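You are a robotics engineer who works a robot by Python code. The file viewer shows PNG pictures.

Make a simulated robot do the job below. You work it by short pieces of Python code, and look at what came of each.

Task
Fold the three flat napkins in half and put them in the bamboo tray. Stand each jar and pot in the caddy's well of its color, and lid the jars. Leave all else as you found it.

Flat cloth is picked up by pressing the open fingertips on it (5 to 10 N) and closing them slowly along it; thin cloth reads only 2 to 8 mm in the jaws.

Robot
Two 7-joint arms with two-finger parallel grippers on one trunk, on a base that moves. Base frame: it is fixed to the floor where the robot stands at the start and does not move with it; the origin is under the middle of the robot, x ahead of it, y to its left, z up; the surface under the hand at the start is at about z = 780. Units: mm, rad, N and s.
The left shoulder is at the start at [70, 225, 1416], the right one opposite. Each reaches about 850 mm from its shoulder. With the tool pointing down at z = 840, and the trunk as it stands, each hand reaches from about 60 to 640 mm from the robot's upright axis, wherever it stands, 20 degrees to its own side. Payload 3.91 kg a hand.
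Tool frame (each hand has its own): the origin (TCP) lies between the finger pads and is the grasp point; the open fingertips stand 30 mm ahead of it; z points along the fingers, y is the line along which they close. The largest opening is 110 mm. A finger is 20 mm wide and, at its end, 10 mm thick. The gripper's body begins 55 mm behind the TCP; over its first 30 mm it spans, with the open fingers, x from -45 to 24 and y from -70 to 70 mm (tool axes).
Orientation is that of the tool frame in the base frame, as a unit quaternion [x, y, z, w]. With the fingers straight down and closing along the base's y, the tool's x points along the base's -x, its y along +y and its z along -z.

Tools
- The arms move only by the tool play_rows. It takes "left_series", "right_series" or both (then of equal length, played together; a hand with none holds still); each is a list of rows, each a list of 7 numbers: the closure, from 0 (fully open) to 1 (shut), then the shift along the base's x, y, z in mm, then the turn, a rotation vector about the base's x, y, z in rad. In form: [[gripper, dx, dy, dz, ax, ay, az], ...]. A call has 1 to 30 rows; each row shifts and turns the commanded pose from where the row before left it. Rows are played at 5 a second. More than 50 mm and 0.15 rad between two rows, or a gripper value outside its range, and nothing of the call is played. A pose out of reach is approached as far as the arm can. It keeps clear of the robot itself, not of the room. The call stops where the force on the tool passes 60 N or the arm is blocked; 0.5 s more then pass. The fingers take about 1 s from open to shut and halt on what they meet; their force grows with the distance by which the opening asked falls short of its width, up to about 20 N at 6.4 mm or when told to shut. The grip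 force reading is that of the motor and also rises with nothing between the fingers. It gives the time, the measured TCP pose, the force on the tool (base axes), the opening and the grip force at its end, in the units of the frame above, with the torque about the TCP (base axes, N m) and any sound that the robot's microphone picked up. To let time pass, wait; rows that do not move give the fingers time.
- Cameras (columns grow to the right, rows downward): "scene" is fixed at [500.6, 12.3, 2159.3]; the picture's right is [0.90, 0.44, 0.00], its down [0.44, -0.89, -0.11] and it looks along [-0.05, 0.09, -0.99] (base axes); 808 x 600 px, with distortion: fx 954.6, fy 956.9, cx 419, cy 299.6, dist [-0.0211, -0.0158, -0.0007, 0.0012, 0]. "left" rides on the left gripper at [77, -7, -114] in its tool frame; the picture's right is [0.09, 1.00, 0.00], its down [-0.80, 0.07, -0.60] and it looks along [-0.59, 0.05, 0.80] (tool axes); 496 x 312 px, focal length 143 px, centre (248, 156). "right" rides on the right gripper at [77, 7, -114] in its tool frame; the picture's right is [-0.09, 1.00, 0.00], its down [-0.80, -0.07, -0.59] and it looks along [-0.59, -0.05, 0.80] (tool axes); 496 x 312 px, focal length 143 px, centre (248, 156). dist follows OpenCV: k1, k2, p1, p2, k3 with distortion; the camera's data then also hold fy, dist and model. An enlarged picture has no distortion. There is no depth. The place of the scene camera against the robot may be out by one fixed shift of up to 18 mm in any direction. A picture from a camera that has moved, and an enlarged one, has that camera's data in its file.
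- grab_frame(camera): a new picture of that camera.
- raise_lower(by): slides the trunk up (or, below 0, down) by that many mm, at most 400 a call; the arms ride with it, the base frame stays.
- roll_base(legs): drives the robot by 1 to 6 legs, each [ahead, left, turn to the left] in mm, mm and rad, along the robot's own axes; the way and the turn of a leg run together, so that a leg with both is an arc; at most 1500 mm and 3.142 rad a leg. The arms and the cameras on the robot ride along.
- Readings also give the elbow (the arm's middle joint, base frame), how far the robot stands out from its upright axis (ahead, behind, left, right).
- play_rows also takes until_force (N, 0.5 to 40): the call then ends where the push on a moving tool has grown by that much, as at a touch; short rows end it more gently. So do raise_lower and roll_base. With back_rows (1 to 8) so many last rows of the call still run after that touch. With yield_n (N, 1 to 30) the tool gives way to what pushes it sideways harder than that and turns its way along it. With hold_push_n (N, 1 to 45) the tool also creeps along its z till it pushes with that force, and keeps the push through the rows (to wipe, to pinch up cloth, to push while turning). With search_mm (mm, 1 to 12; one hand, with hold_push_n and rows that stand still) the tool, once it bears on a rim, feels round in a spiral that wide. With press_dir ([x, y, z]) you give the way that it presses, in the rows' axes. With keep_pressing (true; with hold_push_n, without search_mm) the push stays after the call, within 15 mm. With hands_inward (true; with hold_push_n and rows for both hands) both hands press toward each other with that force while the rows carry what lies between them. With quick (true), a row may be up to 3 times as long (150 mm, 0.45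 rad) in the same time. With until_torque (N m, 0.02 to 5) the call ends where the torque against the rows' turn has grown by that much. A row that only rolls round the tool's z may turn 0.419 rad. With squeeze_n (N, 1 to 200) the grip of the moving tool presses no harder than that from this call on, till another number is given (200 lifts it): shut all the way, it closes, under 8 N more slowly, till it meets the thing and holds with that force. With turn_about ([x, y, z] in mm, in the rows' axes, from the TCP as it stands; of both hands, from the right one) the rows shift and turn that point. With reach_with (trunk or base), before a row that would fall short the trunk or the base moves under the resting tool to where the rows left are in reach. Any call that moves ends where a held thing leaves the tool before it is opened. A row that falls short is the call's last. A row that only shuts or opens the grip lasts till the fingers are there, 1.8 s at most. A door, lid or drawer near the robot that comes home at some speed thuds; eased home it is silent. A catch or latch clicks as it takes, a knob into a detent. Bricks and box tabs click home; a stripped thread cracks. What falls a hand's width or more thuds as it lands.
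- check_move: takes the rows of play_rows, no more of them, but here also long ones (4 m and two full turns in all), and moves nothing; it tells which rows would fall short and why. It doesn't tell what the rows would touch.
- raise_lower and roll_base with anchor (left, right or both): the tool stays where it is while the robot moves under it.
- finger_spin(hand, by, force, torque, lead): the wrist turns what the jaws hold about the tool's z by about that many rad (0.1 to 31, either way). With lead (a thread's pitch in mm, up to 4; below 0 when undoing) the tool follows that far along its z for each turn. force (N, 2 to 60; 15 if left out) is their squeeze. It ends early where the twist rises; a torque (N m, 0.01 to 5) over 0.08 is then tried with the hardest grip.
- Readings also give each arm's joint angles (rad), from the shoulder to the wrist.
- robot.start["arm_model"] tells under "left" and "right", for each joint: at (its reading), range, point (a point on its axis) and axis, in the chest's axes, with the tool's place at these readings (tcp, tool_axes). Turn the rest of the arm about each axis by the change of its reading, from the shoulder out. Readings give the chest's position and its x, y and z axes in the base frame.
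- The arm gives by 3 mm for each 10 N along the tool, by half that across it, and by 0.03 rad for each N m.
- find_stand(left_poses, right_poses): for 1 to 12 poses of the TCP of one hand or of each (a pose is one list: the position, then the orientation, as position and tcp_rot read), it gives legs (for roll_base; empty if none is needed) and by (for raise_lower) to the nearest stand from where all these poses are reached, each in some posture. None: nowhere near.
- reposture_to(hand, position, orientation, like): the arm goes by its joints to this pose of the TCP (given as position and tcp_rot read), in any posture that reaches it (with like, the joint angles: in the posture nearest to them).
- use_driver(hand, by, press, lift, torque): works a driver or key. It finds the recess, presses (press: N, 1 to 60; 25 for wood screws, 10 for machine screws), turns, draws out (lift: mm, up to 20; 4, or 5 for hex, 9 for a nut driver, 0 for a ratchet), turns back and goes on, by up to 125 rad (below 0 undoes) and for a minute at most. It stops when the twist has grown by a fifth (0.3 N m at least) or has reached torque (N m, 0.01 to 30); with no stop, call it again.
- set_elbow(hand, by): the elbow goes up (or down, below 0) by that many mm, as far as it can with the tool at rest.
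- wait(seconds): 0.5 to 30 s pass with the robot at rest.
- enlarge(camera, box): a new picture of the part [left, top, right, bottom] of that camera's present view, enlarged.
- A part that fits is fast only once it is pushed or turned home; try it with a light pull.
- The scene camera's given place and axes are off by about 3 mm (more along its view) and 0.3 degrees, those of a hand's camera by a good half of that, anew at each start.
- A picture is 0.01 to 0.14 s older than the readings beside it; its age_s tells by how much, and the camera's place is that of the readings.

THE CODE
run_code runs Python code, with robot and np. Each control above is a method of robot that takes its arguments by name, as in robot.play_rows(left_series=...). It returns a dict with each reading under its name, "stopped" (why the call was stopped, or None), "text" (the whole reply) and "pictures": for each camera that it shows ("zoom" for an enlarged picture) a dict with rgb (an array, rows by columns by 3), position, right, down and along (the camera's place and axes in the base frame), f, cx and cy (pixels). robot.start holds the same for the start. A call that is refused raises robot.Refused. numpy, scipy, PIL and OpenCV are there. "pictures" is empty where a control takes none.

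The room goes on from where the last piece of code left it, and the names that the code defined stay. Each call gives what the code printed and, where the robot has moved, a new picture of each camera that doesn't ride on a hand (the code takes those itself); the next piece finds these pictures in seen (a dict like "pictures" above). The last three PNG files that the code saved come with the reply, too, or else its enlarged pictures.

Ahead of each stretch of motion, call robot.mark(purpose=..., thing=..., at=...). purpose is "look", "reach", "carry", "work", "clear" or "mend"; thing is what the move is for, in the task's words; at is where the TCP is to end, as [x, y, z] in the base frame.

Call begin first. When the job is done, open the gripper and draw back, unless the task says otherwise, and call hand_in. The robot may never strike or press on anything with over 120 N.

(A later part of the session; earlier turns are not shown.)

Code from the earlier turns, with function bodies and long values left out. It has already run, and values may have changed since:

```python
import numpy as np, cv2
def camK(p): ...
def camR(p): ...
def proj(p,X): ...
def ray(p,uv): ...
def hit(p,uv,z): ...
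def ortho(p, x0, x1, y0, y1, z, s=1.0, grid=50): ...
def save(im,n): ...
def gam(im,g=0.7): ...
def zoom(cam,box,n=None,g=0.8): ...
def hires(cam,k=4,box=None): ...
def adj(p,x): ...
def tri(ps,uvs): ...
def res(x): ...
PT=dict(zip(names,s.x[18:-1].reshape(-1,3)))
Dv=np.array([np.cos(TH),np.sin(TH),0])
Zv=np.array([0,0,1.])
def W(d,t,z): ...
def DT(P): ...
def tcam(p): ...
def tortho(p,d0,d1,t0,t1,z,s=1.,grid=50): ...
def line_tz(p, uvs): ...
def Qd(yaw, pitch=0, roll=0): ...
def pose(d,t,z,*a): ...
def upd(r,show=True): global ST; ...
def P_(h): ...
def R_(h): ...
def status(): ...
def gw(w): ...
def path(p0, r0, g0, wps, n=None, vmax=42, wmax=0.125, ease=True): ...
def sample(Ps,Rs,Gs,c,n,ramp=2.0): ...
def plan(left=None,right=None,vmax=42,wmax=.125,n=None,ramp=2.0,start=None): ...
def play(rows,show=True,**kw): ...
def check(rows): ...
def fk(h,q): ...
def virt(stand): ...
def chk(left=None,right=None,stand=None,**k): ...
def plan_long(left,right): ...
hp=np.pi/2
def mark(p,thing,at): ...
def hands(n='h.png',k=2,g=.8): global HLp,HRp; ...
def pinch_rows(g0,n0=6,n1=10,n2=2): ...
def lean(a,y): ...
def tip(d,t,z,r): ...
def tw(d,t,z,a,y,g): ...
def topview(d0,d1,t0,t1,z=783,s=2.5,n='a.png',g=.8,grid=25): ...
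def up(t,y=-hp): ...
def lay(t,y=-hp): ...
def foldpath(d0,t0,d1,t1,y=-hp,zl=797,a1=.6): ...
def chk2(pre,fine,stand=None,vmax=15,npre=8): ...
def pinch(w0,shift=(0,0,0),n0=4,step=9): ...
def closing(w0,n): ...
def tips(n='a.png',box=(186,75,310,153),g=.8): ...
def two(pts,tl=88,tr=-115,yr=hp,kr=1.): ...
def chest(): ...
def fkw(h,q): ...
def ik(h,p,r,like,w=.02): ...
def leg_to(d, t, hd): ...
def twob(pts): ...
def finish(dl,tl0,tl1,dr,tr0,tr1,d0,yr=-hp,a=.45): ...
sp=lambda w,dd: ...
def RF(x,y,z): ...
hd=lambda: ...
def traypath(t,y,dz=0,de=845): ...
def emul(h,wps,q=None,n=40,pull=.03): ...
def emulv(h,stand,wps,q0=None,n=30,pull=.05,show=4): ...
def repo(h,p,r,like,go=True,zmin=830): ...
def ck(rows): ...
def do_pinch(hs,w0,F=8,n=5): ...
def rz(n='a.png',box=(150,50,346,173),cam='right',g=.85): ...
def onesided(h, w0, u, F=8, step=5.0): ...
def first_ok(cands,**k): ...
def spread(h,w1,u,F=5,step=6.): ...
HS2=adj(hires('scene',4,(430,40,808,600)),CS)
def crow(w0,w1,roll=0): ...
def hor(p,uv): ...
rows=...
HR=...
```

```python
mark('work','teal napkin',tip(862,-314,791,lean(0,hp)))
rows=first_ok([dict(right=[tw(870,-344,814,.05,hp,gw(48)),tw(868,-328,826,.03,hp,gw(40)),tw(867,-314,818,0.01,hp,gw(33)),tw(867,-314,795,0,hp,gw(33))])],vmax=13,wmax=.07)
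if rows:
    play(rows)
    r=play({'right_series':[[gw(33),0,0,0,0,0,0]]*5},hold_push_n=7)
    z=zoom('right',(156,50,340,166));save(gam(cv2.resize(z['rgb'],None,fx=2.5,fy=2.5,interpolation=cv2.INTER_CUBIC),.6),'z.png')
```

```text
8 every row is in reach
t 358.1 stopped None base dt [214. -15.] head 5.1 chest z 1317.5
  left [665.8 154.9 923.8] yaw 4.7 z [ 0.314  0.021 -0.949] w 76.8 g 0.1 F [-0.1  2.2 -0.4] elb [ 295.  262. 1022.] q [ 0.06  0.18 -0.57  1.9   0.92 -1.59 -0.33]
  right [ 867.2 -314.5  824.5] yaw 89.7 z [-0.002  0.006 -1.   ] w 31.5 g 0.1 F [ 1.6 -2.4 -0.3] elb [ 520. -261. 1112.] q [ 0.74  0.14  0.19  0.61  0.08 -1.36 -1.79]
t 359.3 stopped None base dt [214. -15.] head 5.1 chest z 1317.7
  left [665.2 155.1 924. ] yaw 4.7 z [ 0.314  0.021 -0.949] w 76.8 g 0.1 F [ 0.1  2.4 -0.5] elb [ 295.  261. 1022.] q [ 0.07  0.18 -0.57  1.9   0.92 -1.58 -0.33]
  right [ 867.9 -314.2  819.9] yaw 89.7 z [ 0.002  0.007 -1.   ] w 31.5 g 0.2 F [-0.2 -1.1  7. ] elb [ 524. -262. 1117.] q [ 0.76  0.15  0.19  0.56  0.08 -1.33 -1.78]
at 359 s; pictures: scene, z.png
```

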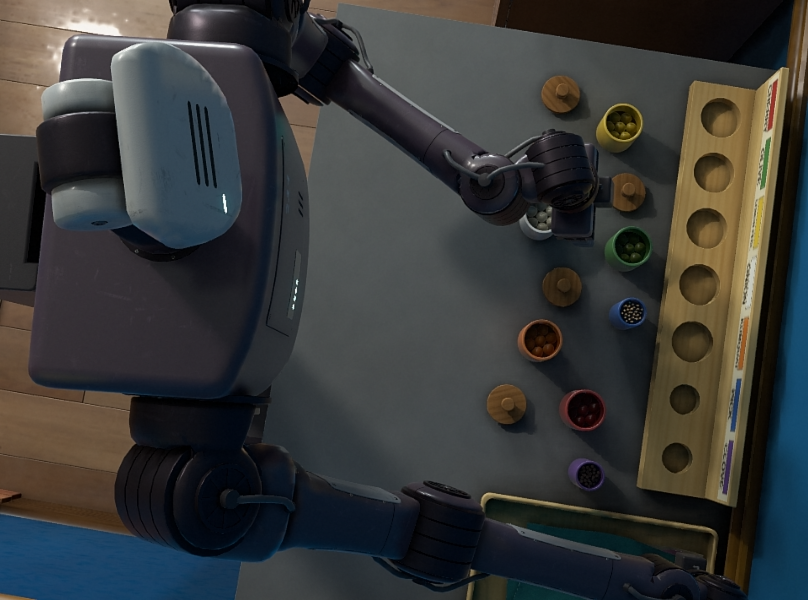

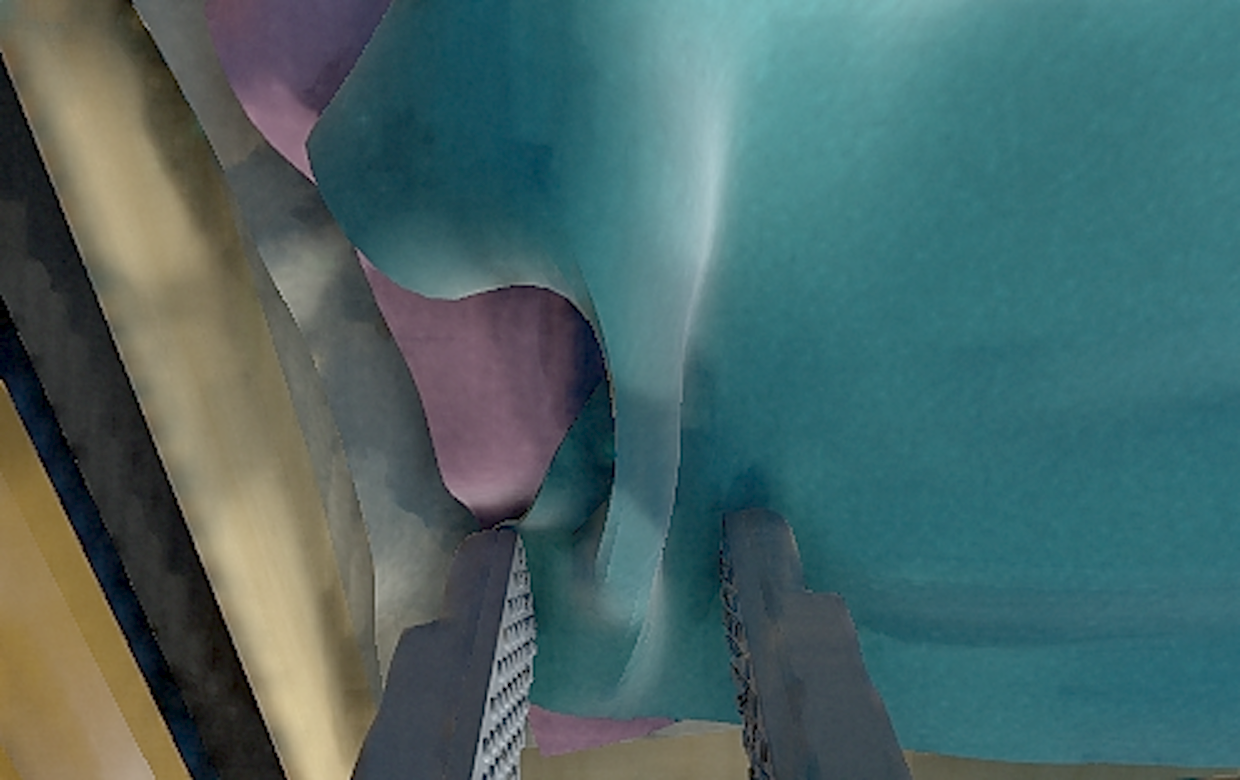

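```python
ws=[32,37,42,47,52,58]
r=play({'right_series':[[gw(b)]+list(map(float,-Dv*1.3))+[0,0,0] for a,b in zip(ws,ws[1:])]+[[gw(58),0,0,0,0,0,0]]},hold_push_n=7)
z=zoom('right',(156,50,340,166));save(gam(cv2.resize(z['rgb'],None,fx=2.5,fy=2.5,interpolation=cv2.INTER_CUBIC),.6),'z.png')
```

```text
t 360.7 stopped None base dt [214. -15.] head 5.1 chest z 1317.6
  left [665.5 155.3 923.9] yaw 4.7 z [ 0.314  0.021 -0.949] w 76.8 g 0.1 F [ 0.   2.1 -0.5] elb [ 295.  261. 1022.] q [ 0.07  0.18 -0.57  1.9   0.92 -1.58 -0.33]
  right [ 862.3 -314.6  819.5] yaw 89.6 z [ 0.005  0.006 -1.   ] w 57.5 g 0.1 F [ 3.2 -0.2  8.9] elb [ 515. -261. 1107.] q [ 0.72  0.14  0.2   0.63  0.08 -1.35 -1.79]
at 361 s; pictures: scene, z.png
```

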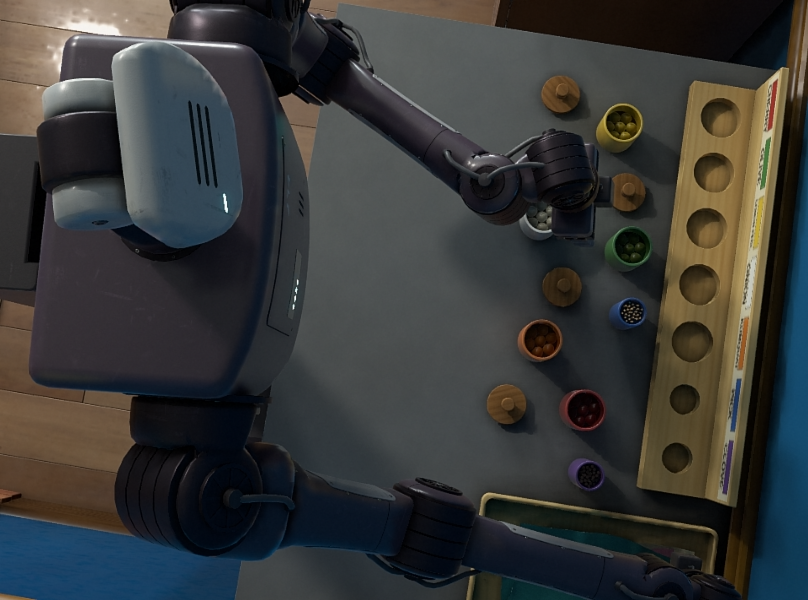

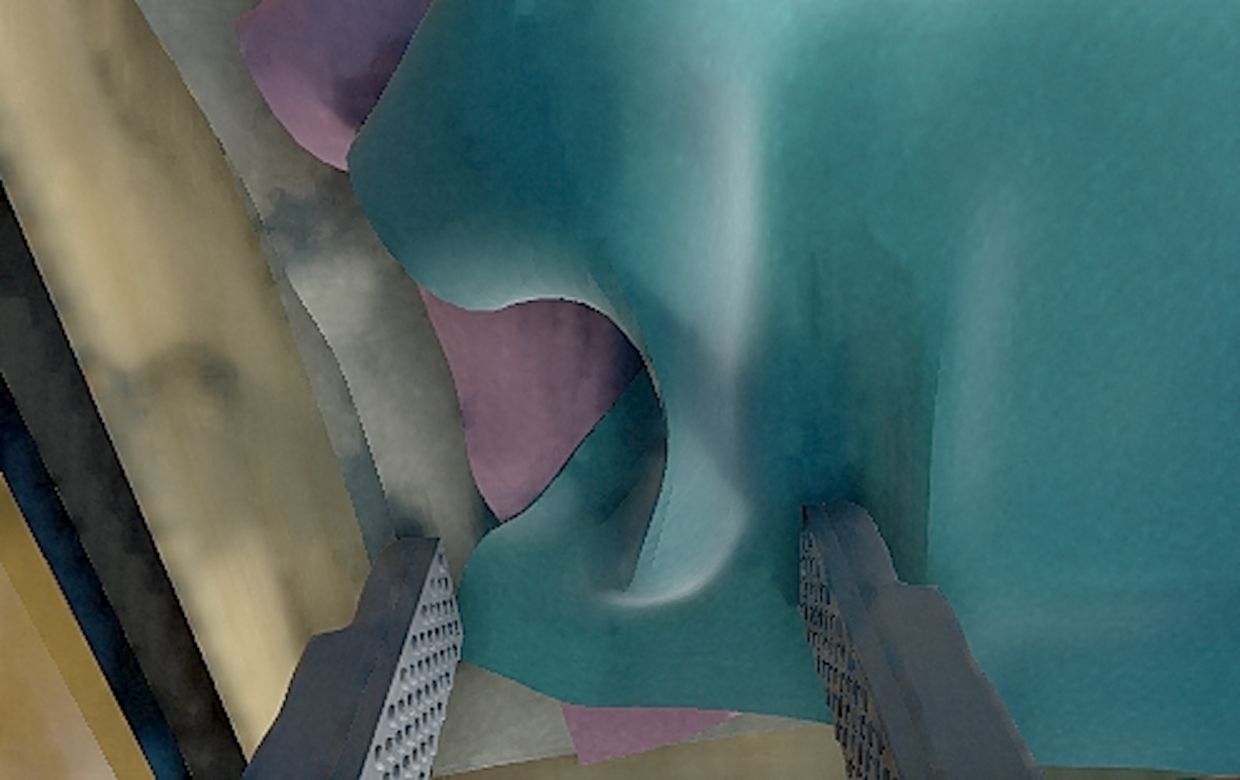

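```python
ym=np.radians(0)
mark('mend','teal napkin',tip(660,-320,818,lean(0.1,ym)))
base_=[tw(861,-315,820,0.02,hp,gw(57)),tw(800,-318,845,.08,1.15,gw(50)),tw(700,-320,842,.15,.35,gw(40)),tw(655,-322,820,.13,ym,gw(32))]
rows=first_ok([dict(right=base_)],vmax=30,wmax=.13)
if rows:
    play(rows)
    HR=hires('right',4,(130,30,370,190))
    save(gam(tortho(HR,610,760,-460,-230,790,5,10),.55),'a.png')
    p=topview(600,940,-400,-220,793,3.5,'b.png',.5,20)
```

```text
15 every row is in reach
t 364.4 stopped None base dt [214. -15.] head 5.1 chest z 1317.6
  left [665.9 154.9 923.9] yaw 4.7 z [ 0.314  0.021 -0.949] w 76.8 g 0.0 F [ 0.   2.8 -0.8] elb [ 296.  261. 1022.] q [ 0.07  0.18 -0.57  1.89  0.92 -1.58 -0.33]
  right [ 648.8 -321.8  845.2] yaw 0.2 z [ 0.125 -0.    -0.992] w 31.7 g 0.1 F [ 2.9 -1.8 -1. ] elb [ 295. -225. 1017.] q [-0.09 -0.04  0.21  1.78  0.81 -1.56 -0.94]
at 364 s; pictures: scene, a.png, b.png
```

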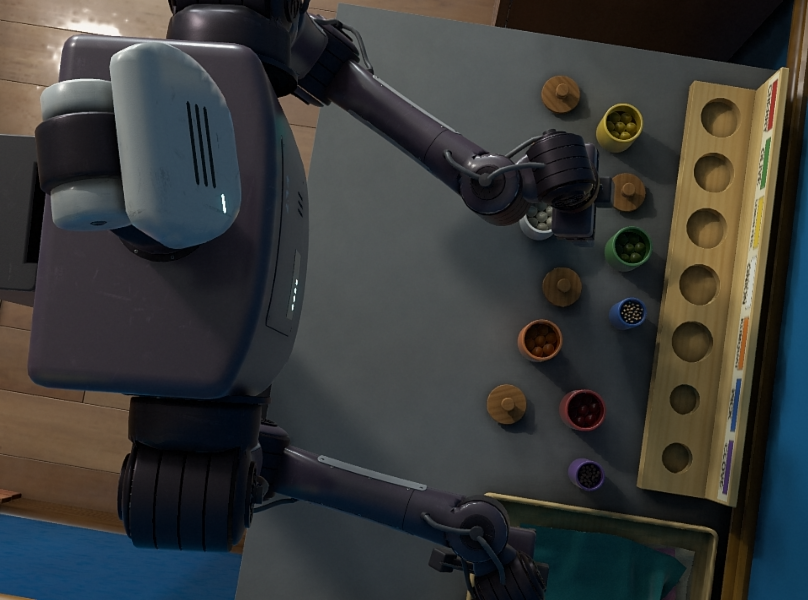

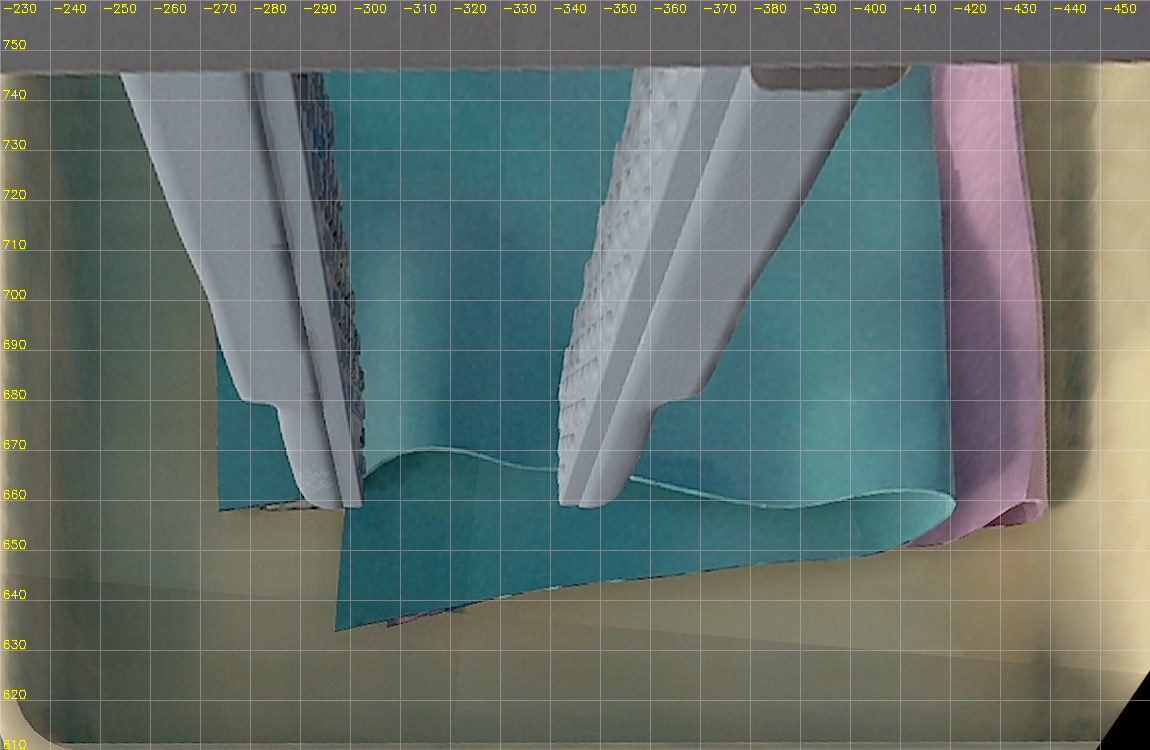

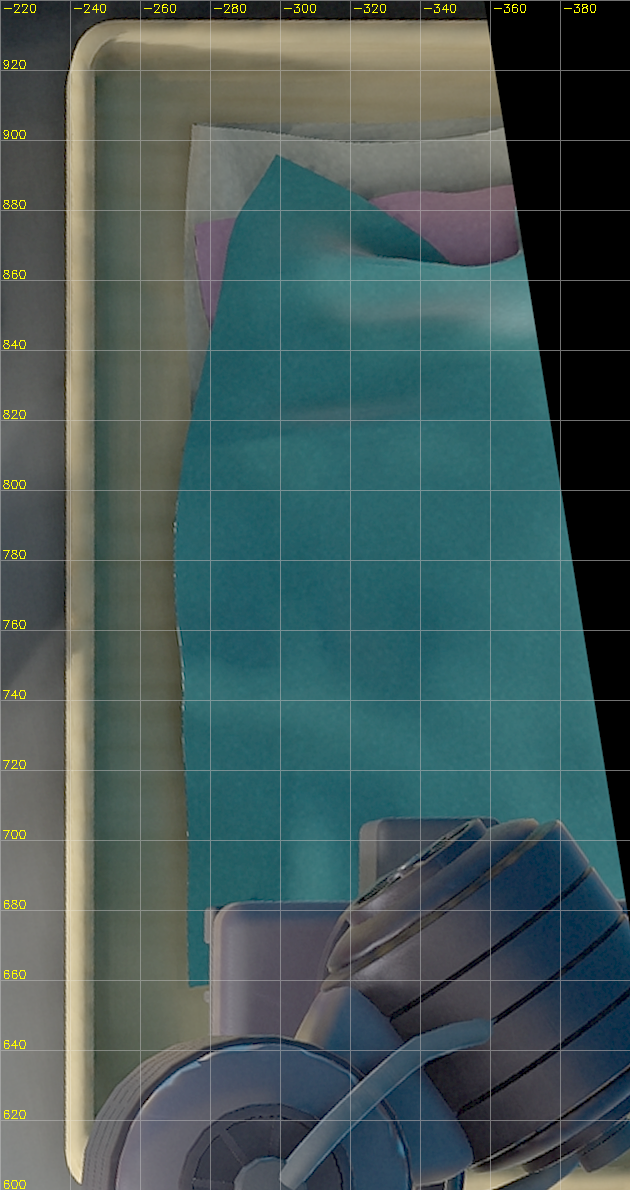

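```python
A=np.array([646,-312.]);B0=np.array([662,-372.]);B1=np.array([652,-396.])
def pose2(A,B,dz,z):
    vct=A-B;L=np.linalg.norm(vct);yaw=np.arctan2(-vct[0],vct[1]);c=(A+B)/2
    return W(c[0],c[1],z),Qd(yaw,0,-dz/L),gw(L-10)
p0=pose2(A,B0,1.9,821);print(np.degrees(np.arctan2(16,60)),DT(p0[0]))
mark('mend','teal napkin',pose2(A,B1,1.9,819)[0])
rows=first_ok([dict(right=[(p0[0]+Zv*13,Qd(np.radians(13),.04,-.02),p0[2]),p0])],vmax=9,wmax=.06)
if rows:
    play({'right_series':[[p0[2],0,0,0,0,0,0]]+rows['right_series']})
    r=play({'right_series':[[p0[2],0,0,0,0,0,0]]*5},hold_push_n=10)
    z=zoom('right',(156,60,330,170));save(gam(tortho(z,610,730,-450,-240,789.5,5.5,10),.55),'a.png')
```

```text
14.931417178137554 [ 654. -342.  821.]
7 every row is in reach
t 366.8 stopped None base dt [214. -15.] head 5.1 chest z 1317.6
  left [665.8 154.9 923.9] yaw 4.7 z [ 0.314  0.021 -0.949] w 76.8 g 0.0 F [-0.   2.7 -0.8] elb [ 296.  261. 1022.] q [ 0.07  0.18 -0.57  1.89  0.92 -1.58 -0.33]
  right [ 653.7 -342.1  821.2] yaw 14.8 z [ 0.01  -0.022 -1.   ] w 51.8 g 0.1 F [ 1.7 -0.4 -1.2] elb [ 313. -247. 1018.] q [-0.03  0.04  0.22  1.63  0.67 -1.6  -1.06]
t 368.0 stopped None base dt [214. -15.] head 5.1 chest z 1317.6
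  left [665.3 155.3 923.8] yaw 4.7 z [ 0.314  0.021 -0.949] w 76.8 g 0.0 F [-0.4  2.9 -0.8] elb [ 296.  259. 1022.] q [ 0.07  0.18 -0.57  1.89  0.92 -1.58 -0.33]
  right [ 654.1 -341.9  819.2] yaw 15.0 z [ 0.014 -0.022 -1.   ] w 51.5 g 0.0 F [ 0.  -1.3  9.3] elb [ 315. -244. 1018.] q [-0.02  0.03  0.23  1.62  0.66 -1.59 -1.06]
at 368 s; pictures: scene, a.png
```

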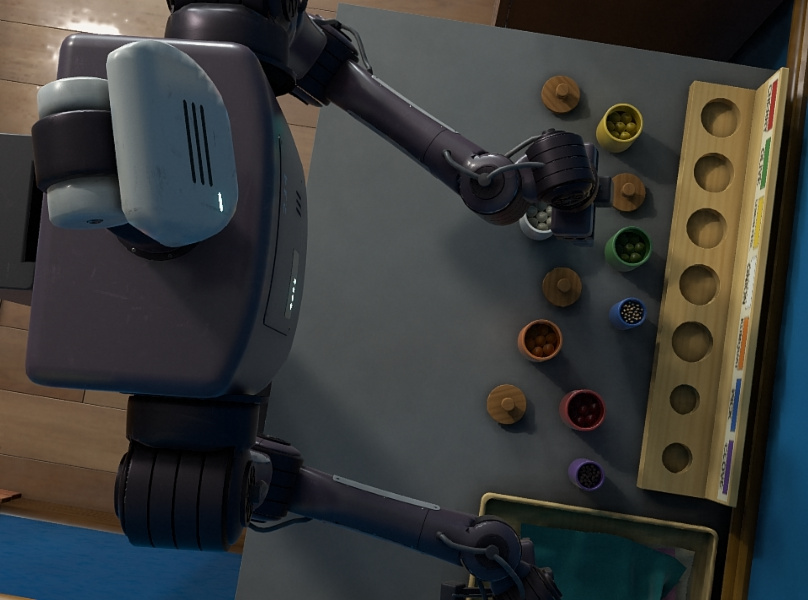

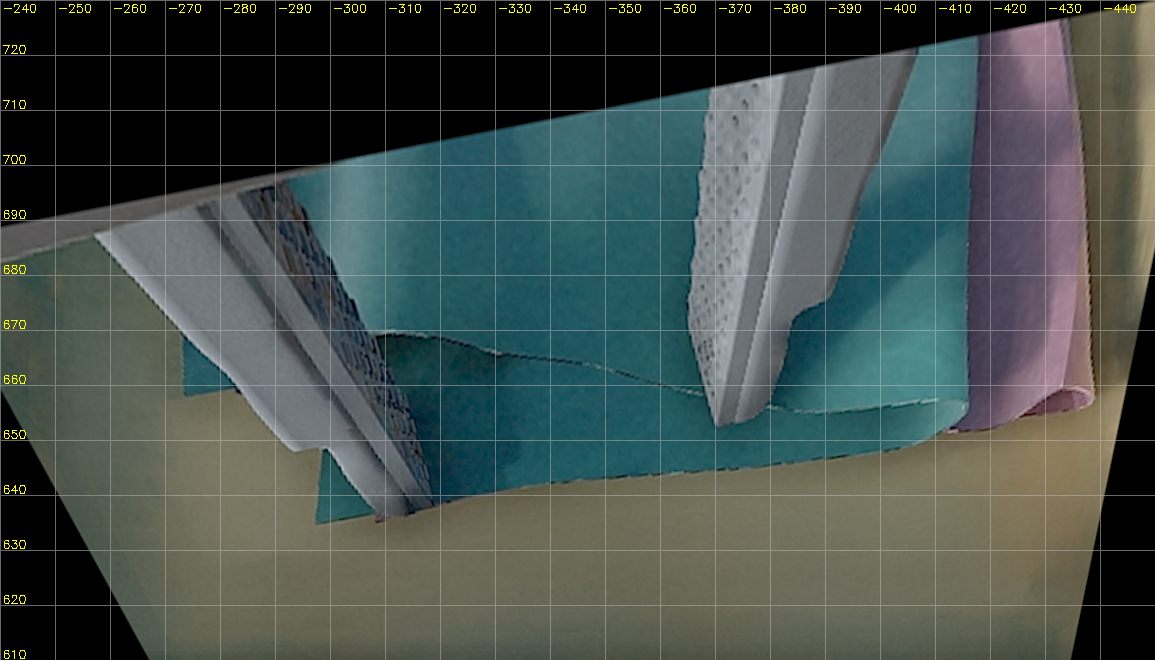

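```python
def stroke(us):
    out=[]
    for a,b in zip(us,us[1:]):
        pa=pose2(A,B0+(B1-B0)*a,1.9,0);pb=pose2(A,B0+(B1-B0)*b,1.9,0)
        out.append([pb[2]]+list(map(float,pb[0]-pa[0]))+list(map(float,(pb[1]*pa[1].inv()).as_rotvec())))
    return out
r=play({'right_series':stroke([0,.2,.4,.6])},hold_push_n=10)
z=zoom('right',(156,60,330,170));save(gam(tortho(z,610,730,-450,-240,789.5,5.5,10),.55),'a.png')
```

```text
t 369.0 stopped None base dt [214. -15.] head 5.1 chest z 1317.6
  left [665.4 155.9 923.9] yaw 4.7 z [ 0.314  0.021 -0.949] w 76.8 g 0.0 F [-0.2  2.5 -0.8] elb [ 296.  261. 1022.] q [ 0.07  0.18 -0.57  1.89  0.92 -1.58 -0.33]
  right [ 652.1 -347.8  819.1] yaw 7.9 z [ 0.009 -0.019 -1.   ] w 65.3 g 0.1 F [4.2 1.  9.1] elb [ 317. -245. 1018.] q [-0.02  0.03  0.24  1.61  0.71 -1.59 -1.  ]
at 369 s; pictures: scene, a.png
```

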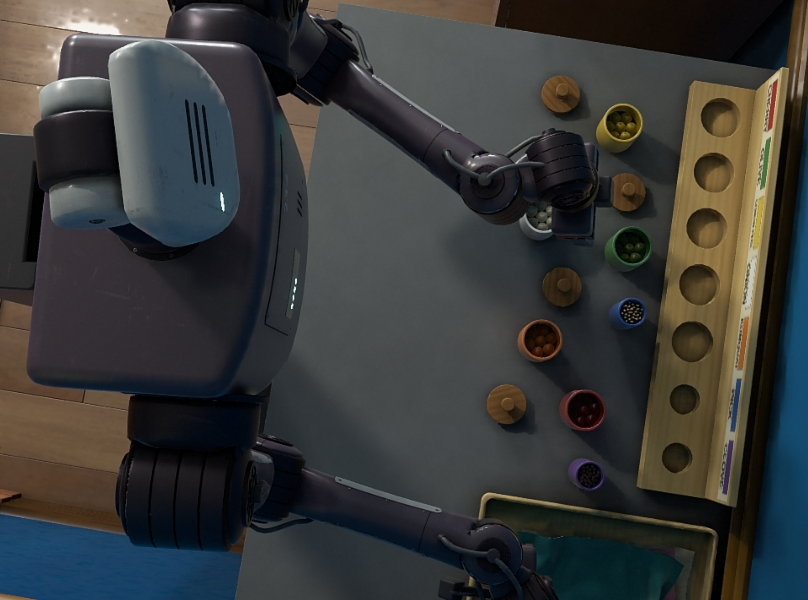

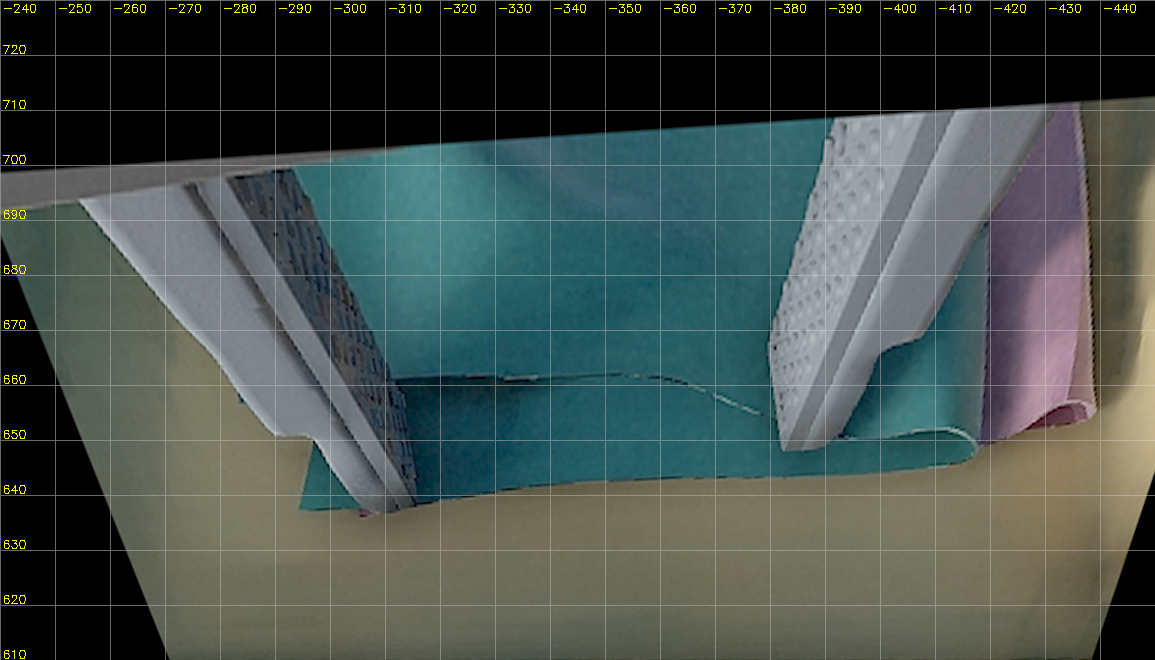

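```python
r=play({'right_series':stroke([.6,.8,1.0])+[[pose2(A,B1,1.9,0)[2],0,0,0,0,0,0]]},hold_push_n=10)
z=zoom('right',(156,60,330,170));save(gam(tortho(z,610,730,-450,-240,789.5,5.5,10),.55),'a.png')
save(gam(HS2['rgb'],.75)[:,:1900],'b.png');print(HS2['rgb'].shape)
```

```text
t 369.8 stopped None base dt [214. -15.] head 5.1 chest z 1317.6
  left [665.4 155.7 923.9] yaw 4.7 z [ 0.314  0.021 -0.949] w 76.8 g 0.0 F [-0.6  2.7 -0.5] elb [ 296.  261. 1022.] q [ 0.07  0.18 -0.57  1.89  0.92 -1.58 -0.33]
  right [ 649.8 -352.4  819. ] yaw 4.0 z [ 0.01  -0.017 -1.   ] w 74.5 g 0.4 F [ 2.2  0.3 10.3] elb [ 317. -244. 1018.] q [-0.02  0.02  0.25  1.61  0.73 -1.59 -0.97]
(2247, 1518, 3)
at 370 s; pictures: scene, a.png
```

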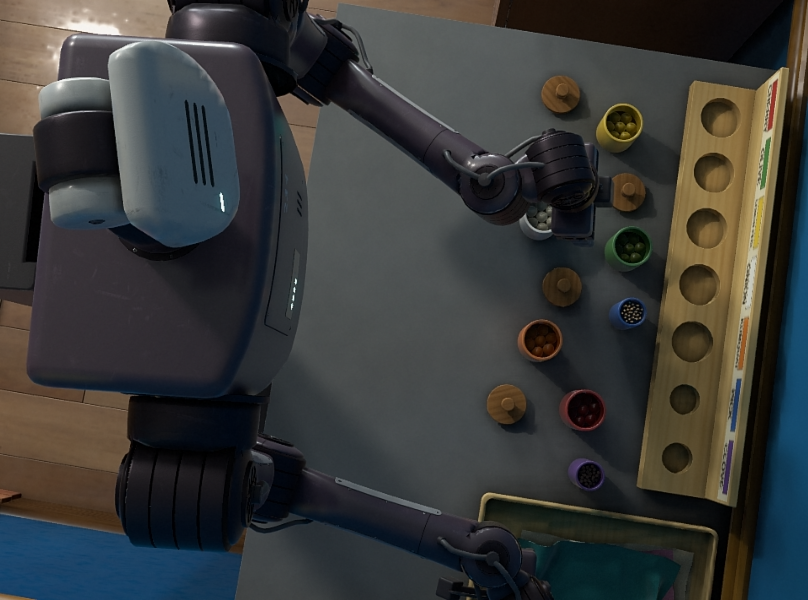

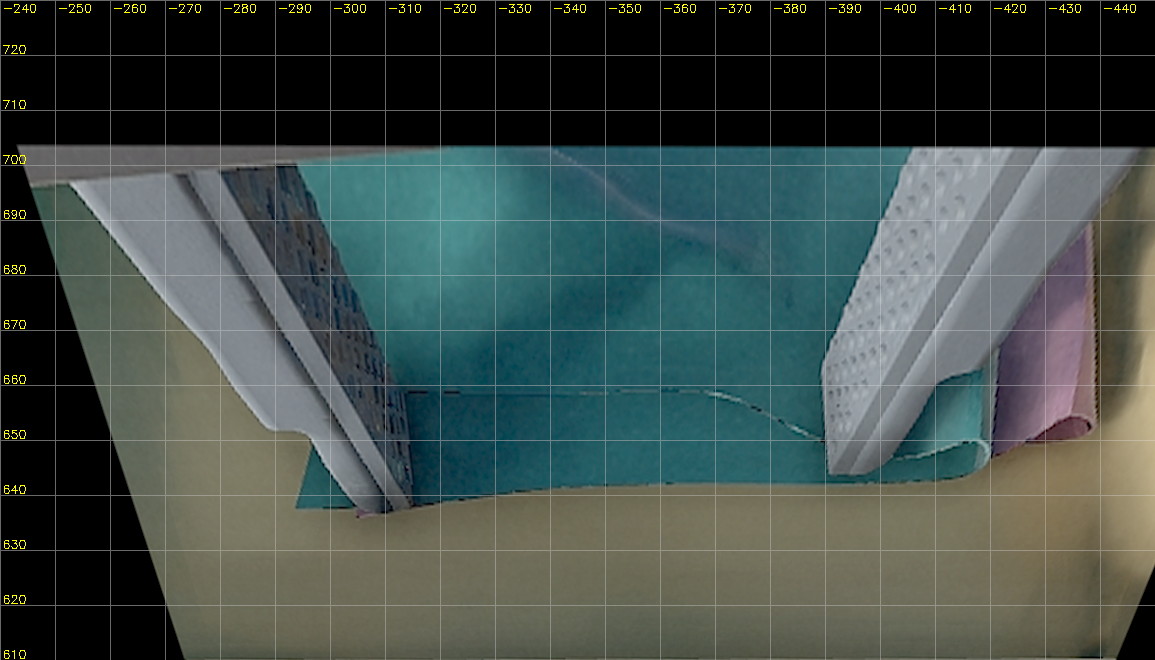

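```python
save(gam(tortho(HS2,800,960,90,410,806,5.5,10),.7),'a.png')
save(gam(tortho(HS2,800,960,-210,110,806,5.5,10),.7),'b.png')
save(gam(tortho(HS2,580,810,-230,100,837.4,5,10),.6),'c.png')
```

```text
at 370 s; pictures: a.png, b.png, c.png
```

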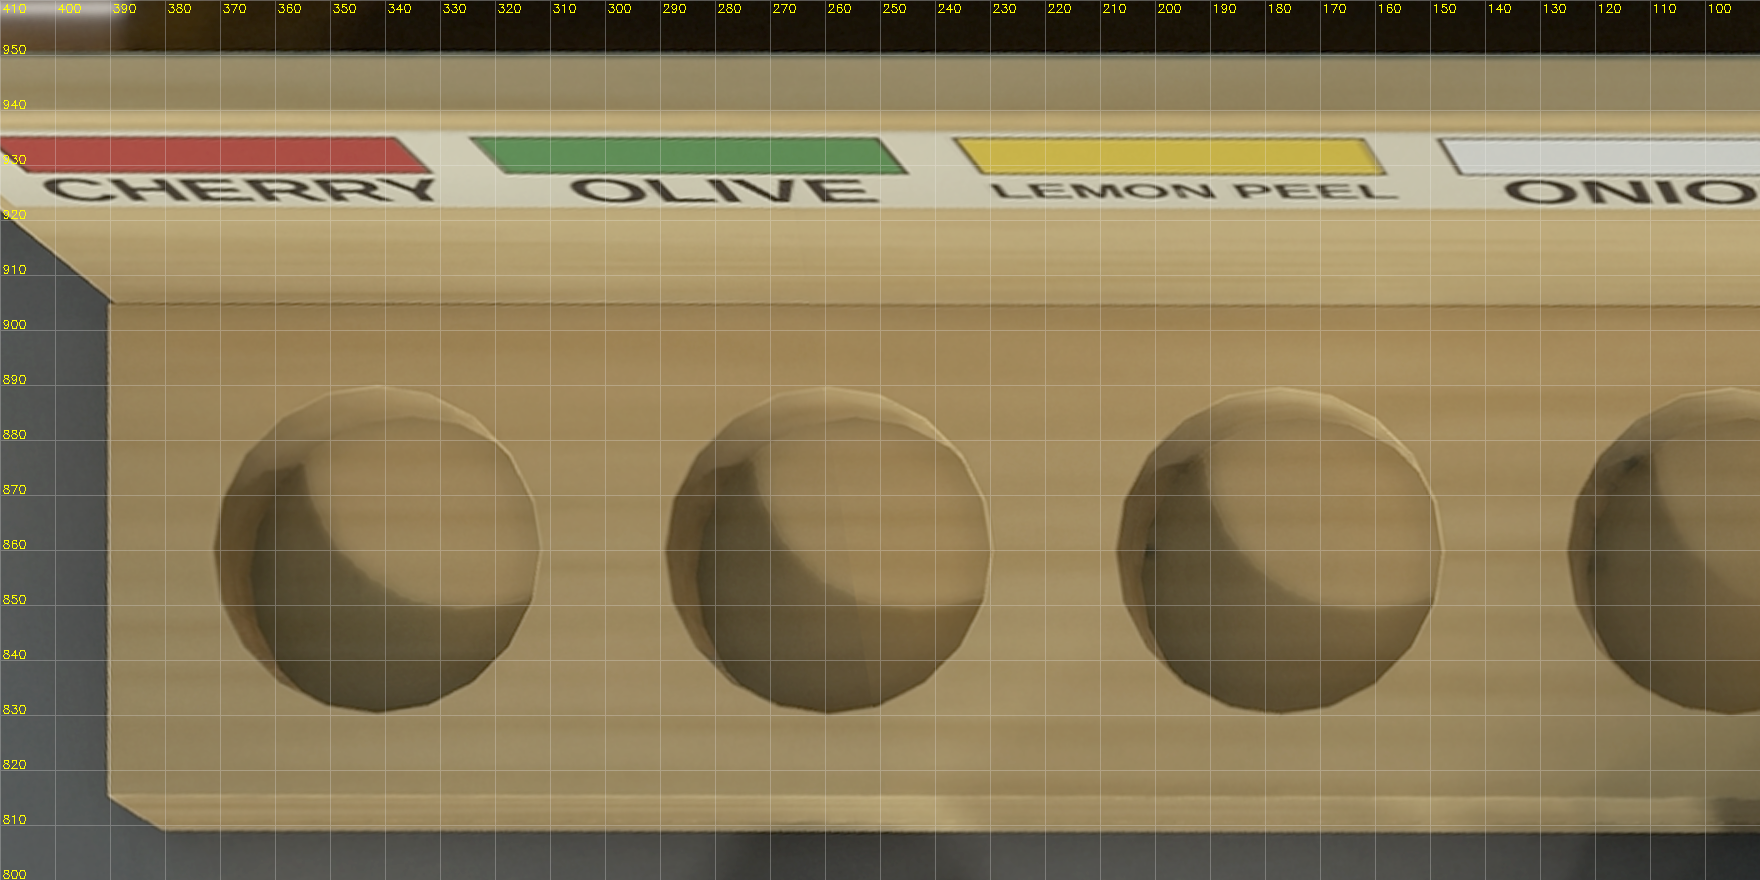

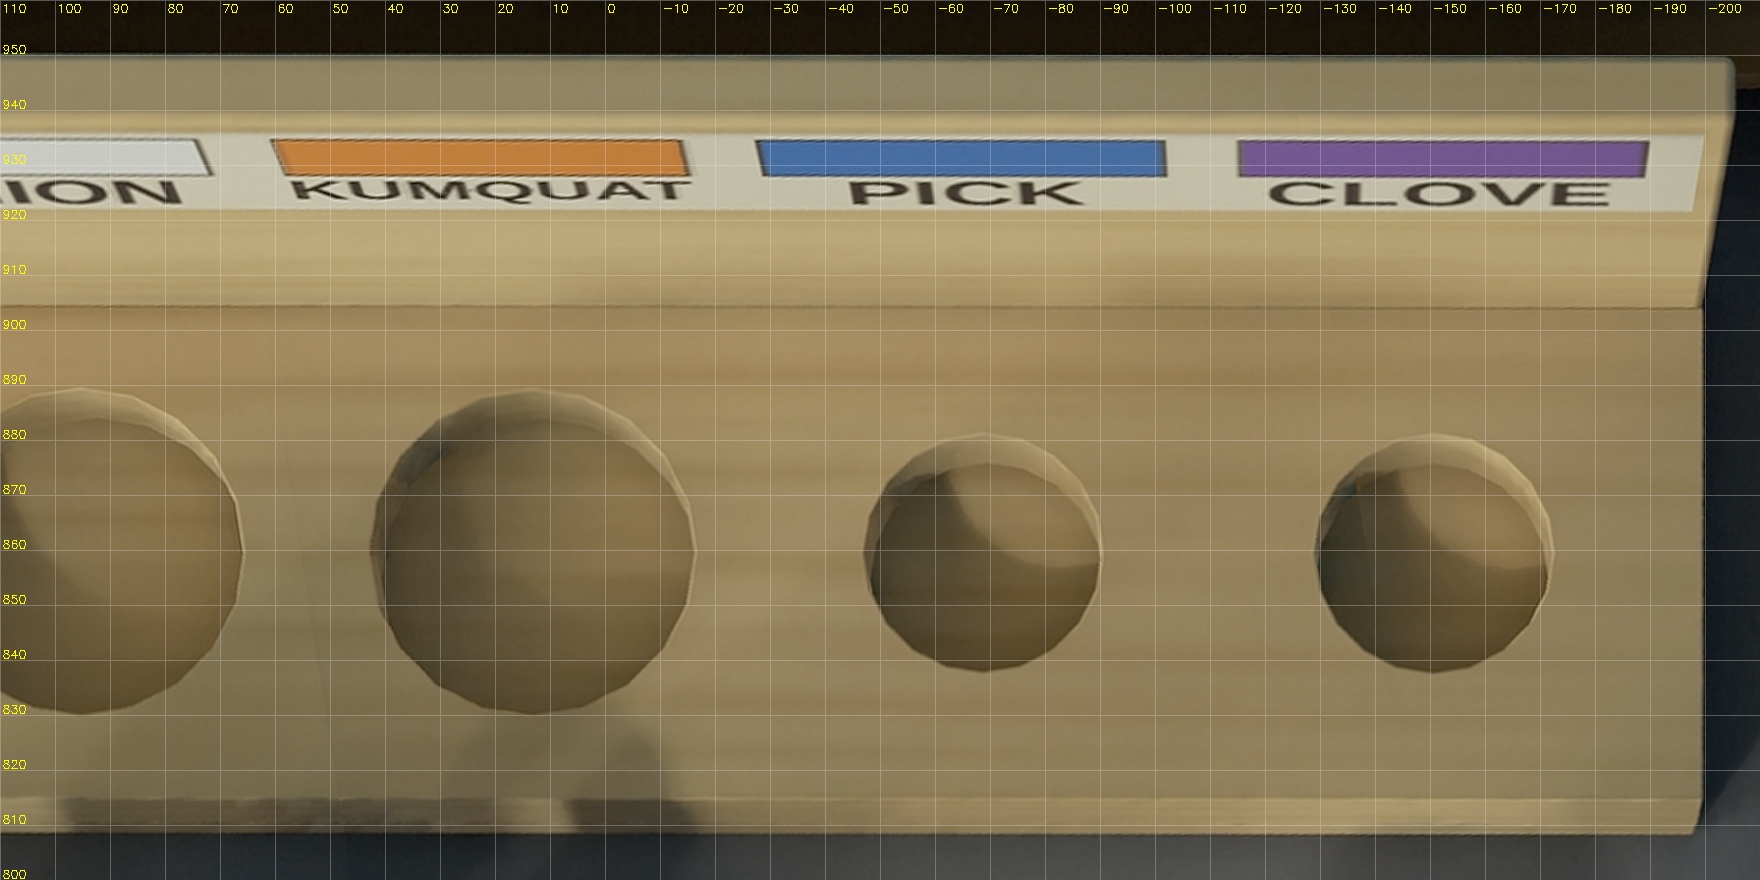

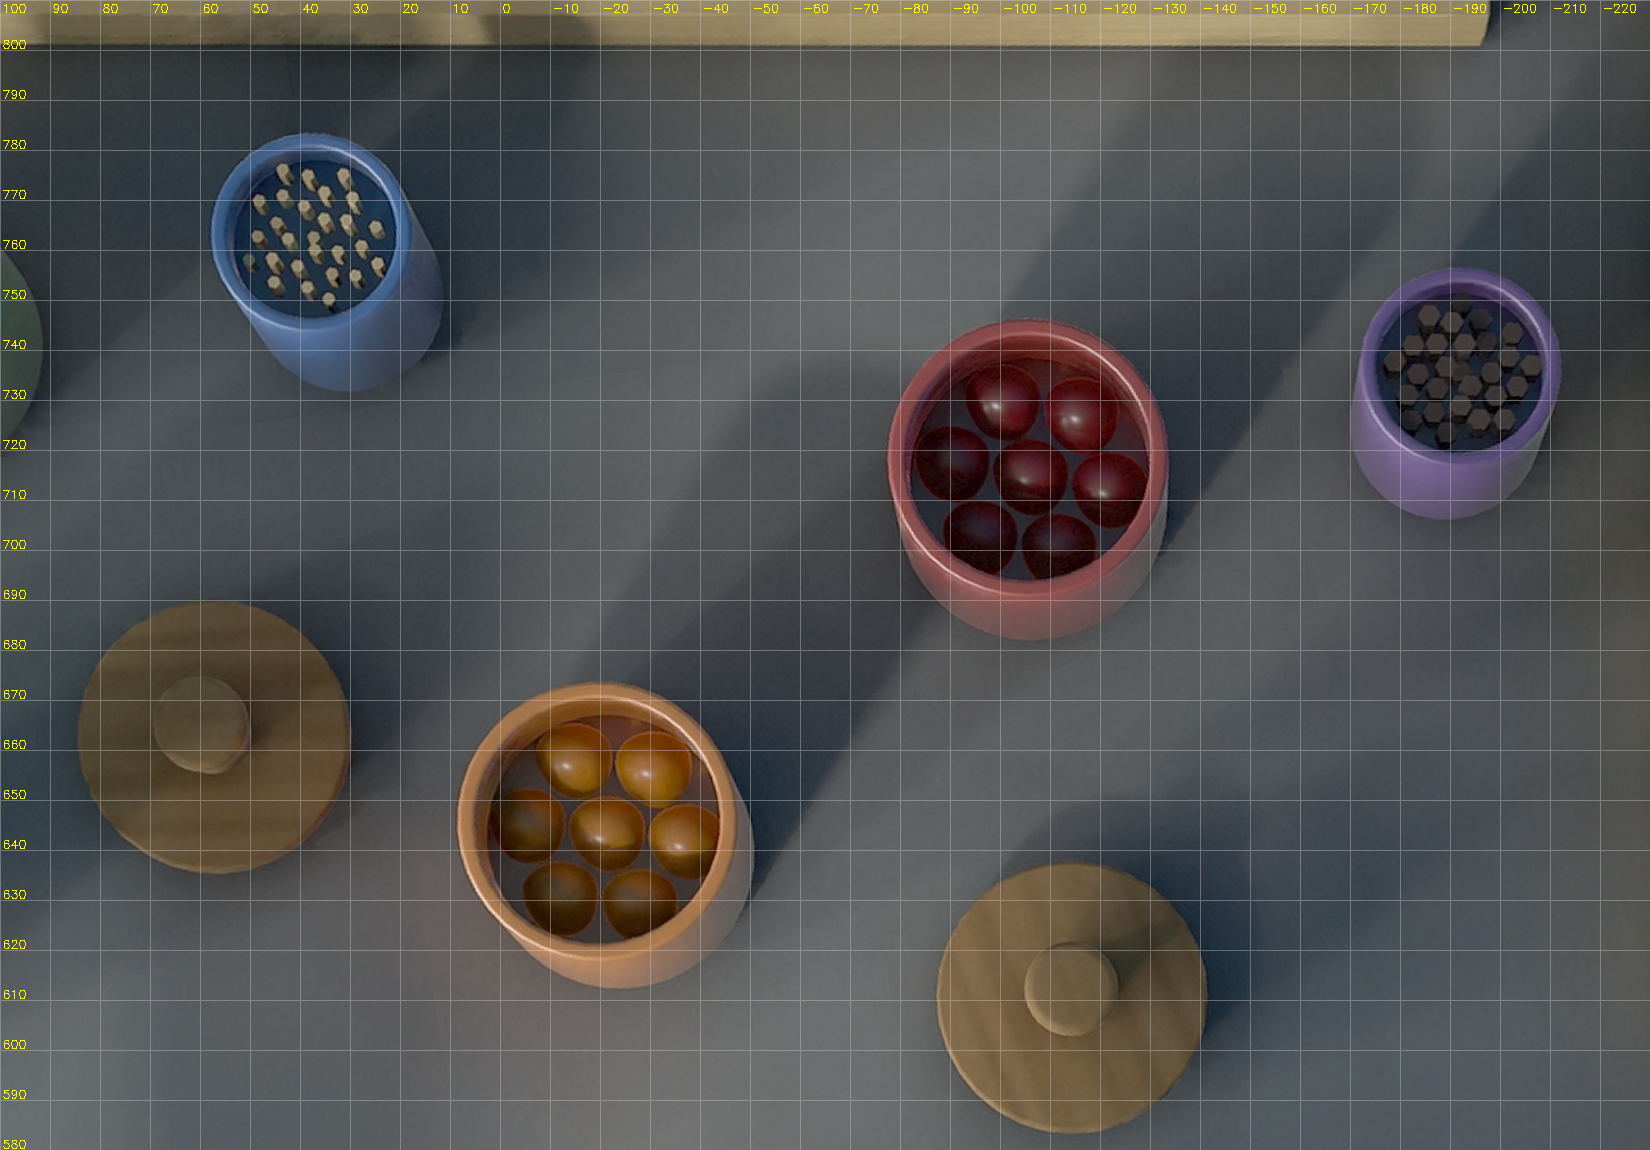

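```python
WELL=dict(red=341.5,green=259.5,yellow=177.4,white=95.3,orange=13.2,blue=-68.7,purple=-150.6);WD=860.
JAR=dict(red=(718.3,-105.5,837.4),orange=(645.8,-19.4,837.4),blue=(762.3,37.1,843),purple=(735.4,-191.7,843))
for k in('white','yellow','green'): JAR[k]=tuple(DT(PT[k]).round(1))
print(JAR)
save(gam(tortho(HS2,580,800,90,390,837.4,5,10),.6),'c.png')
LN=.3
def jp(d,t,zrim,yaw=0,g=None,ln=None,gz=17,dep=13):
    r=Qd(yaw,LN if ln is None else ln);return (W(d,t,zrim-dep)-r.apply([0,0,gz]),r,g)
SJ=(230,85,0,1318)
J=lambda k,dz=0,yaw=0: jp(JAR[k][0],JAR[k][1],JAR[k][2]+dz,yaw,1)
Wl=lambda k,dz=0,yaw=0: jp(WD,WELL[k],JAR[k][2]+7+dz,yaw,1)
print('red pick');chk2(dict(left=[J('red',60,-.4),J('red',0,-.4),J('red',80,-.4)]),{},None,npre=24)
for h,k,y in(('left','red',0),('left','yellow',0),('left','green',-.25),('left','white',-.35),('right','purple',0),('right','blue',.2),('right','orange',.2)):
    print(h,k,end=' ')
    pre=[J(k,60,y)] if k!='red' else [Wl(k,80)]
    fine=([J(k,0,y),J(k,80,y)] if k!='red' else [])+[Wl(k,75),Wl(k,0)]
    chk2({h:pre},{h:fine},SJ,vmax=40,npre=12)
```

```text
{'red': (718.3, -105.5, 837.4), 'orange': (645.8, -19.4, 837.4), 'blue': (762.3, 37.1, 843), 'purple': (735.4, -191.7, 843), 'white': (np.float64(623.0), np.float64(156.2), np.float64(837.6)), 'yellow': (np.float64(715.2), np.float64(302.6), np.float64(837.2)), 'green': (np.float64(752.0), np.float64(130.3), np.float64(837.4))}
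red pick
24 every row is in reach
left red 16 every row is in reach
left yellow 26 every row is in reach
left green 25 every row is in reach
left white 28 every row is in reach
right purple 24 every row is in reach
right blue 24 every row is in reach
right orange 27 every row is in reach
at 370 s; pictures: scene, c.png
```

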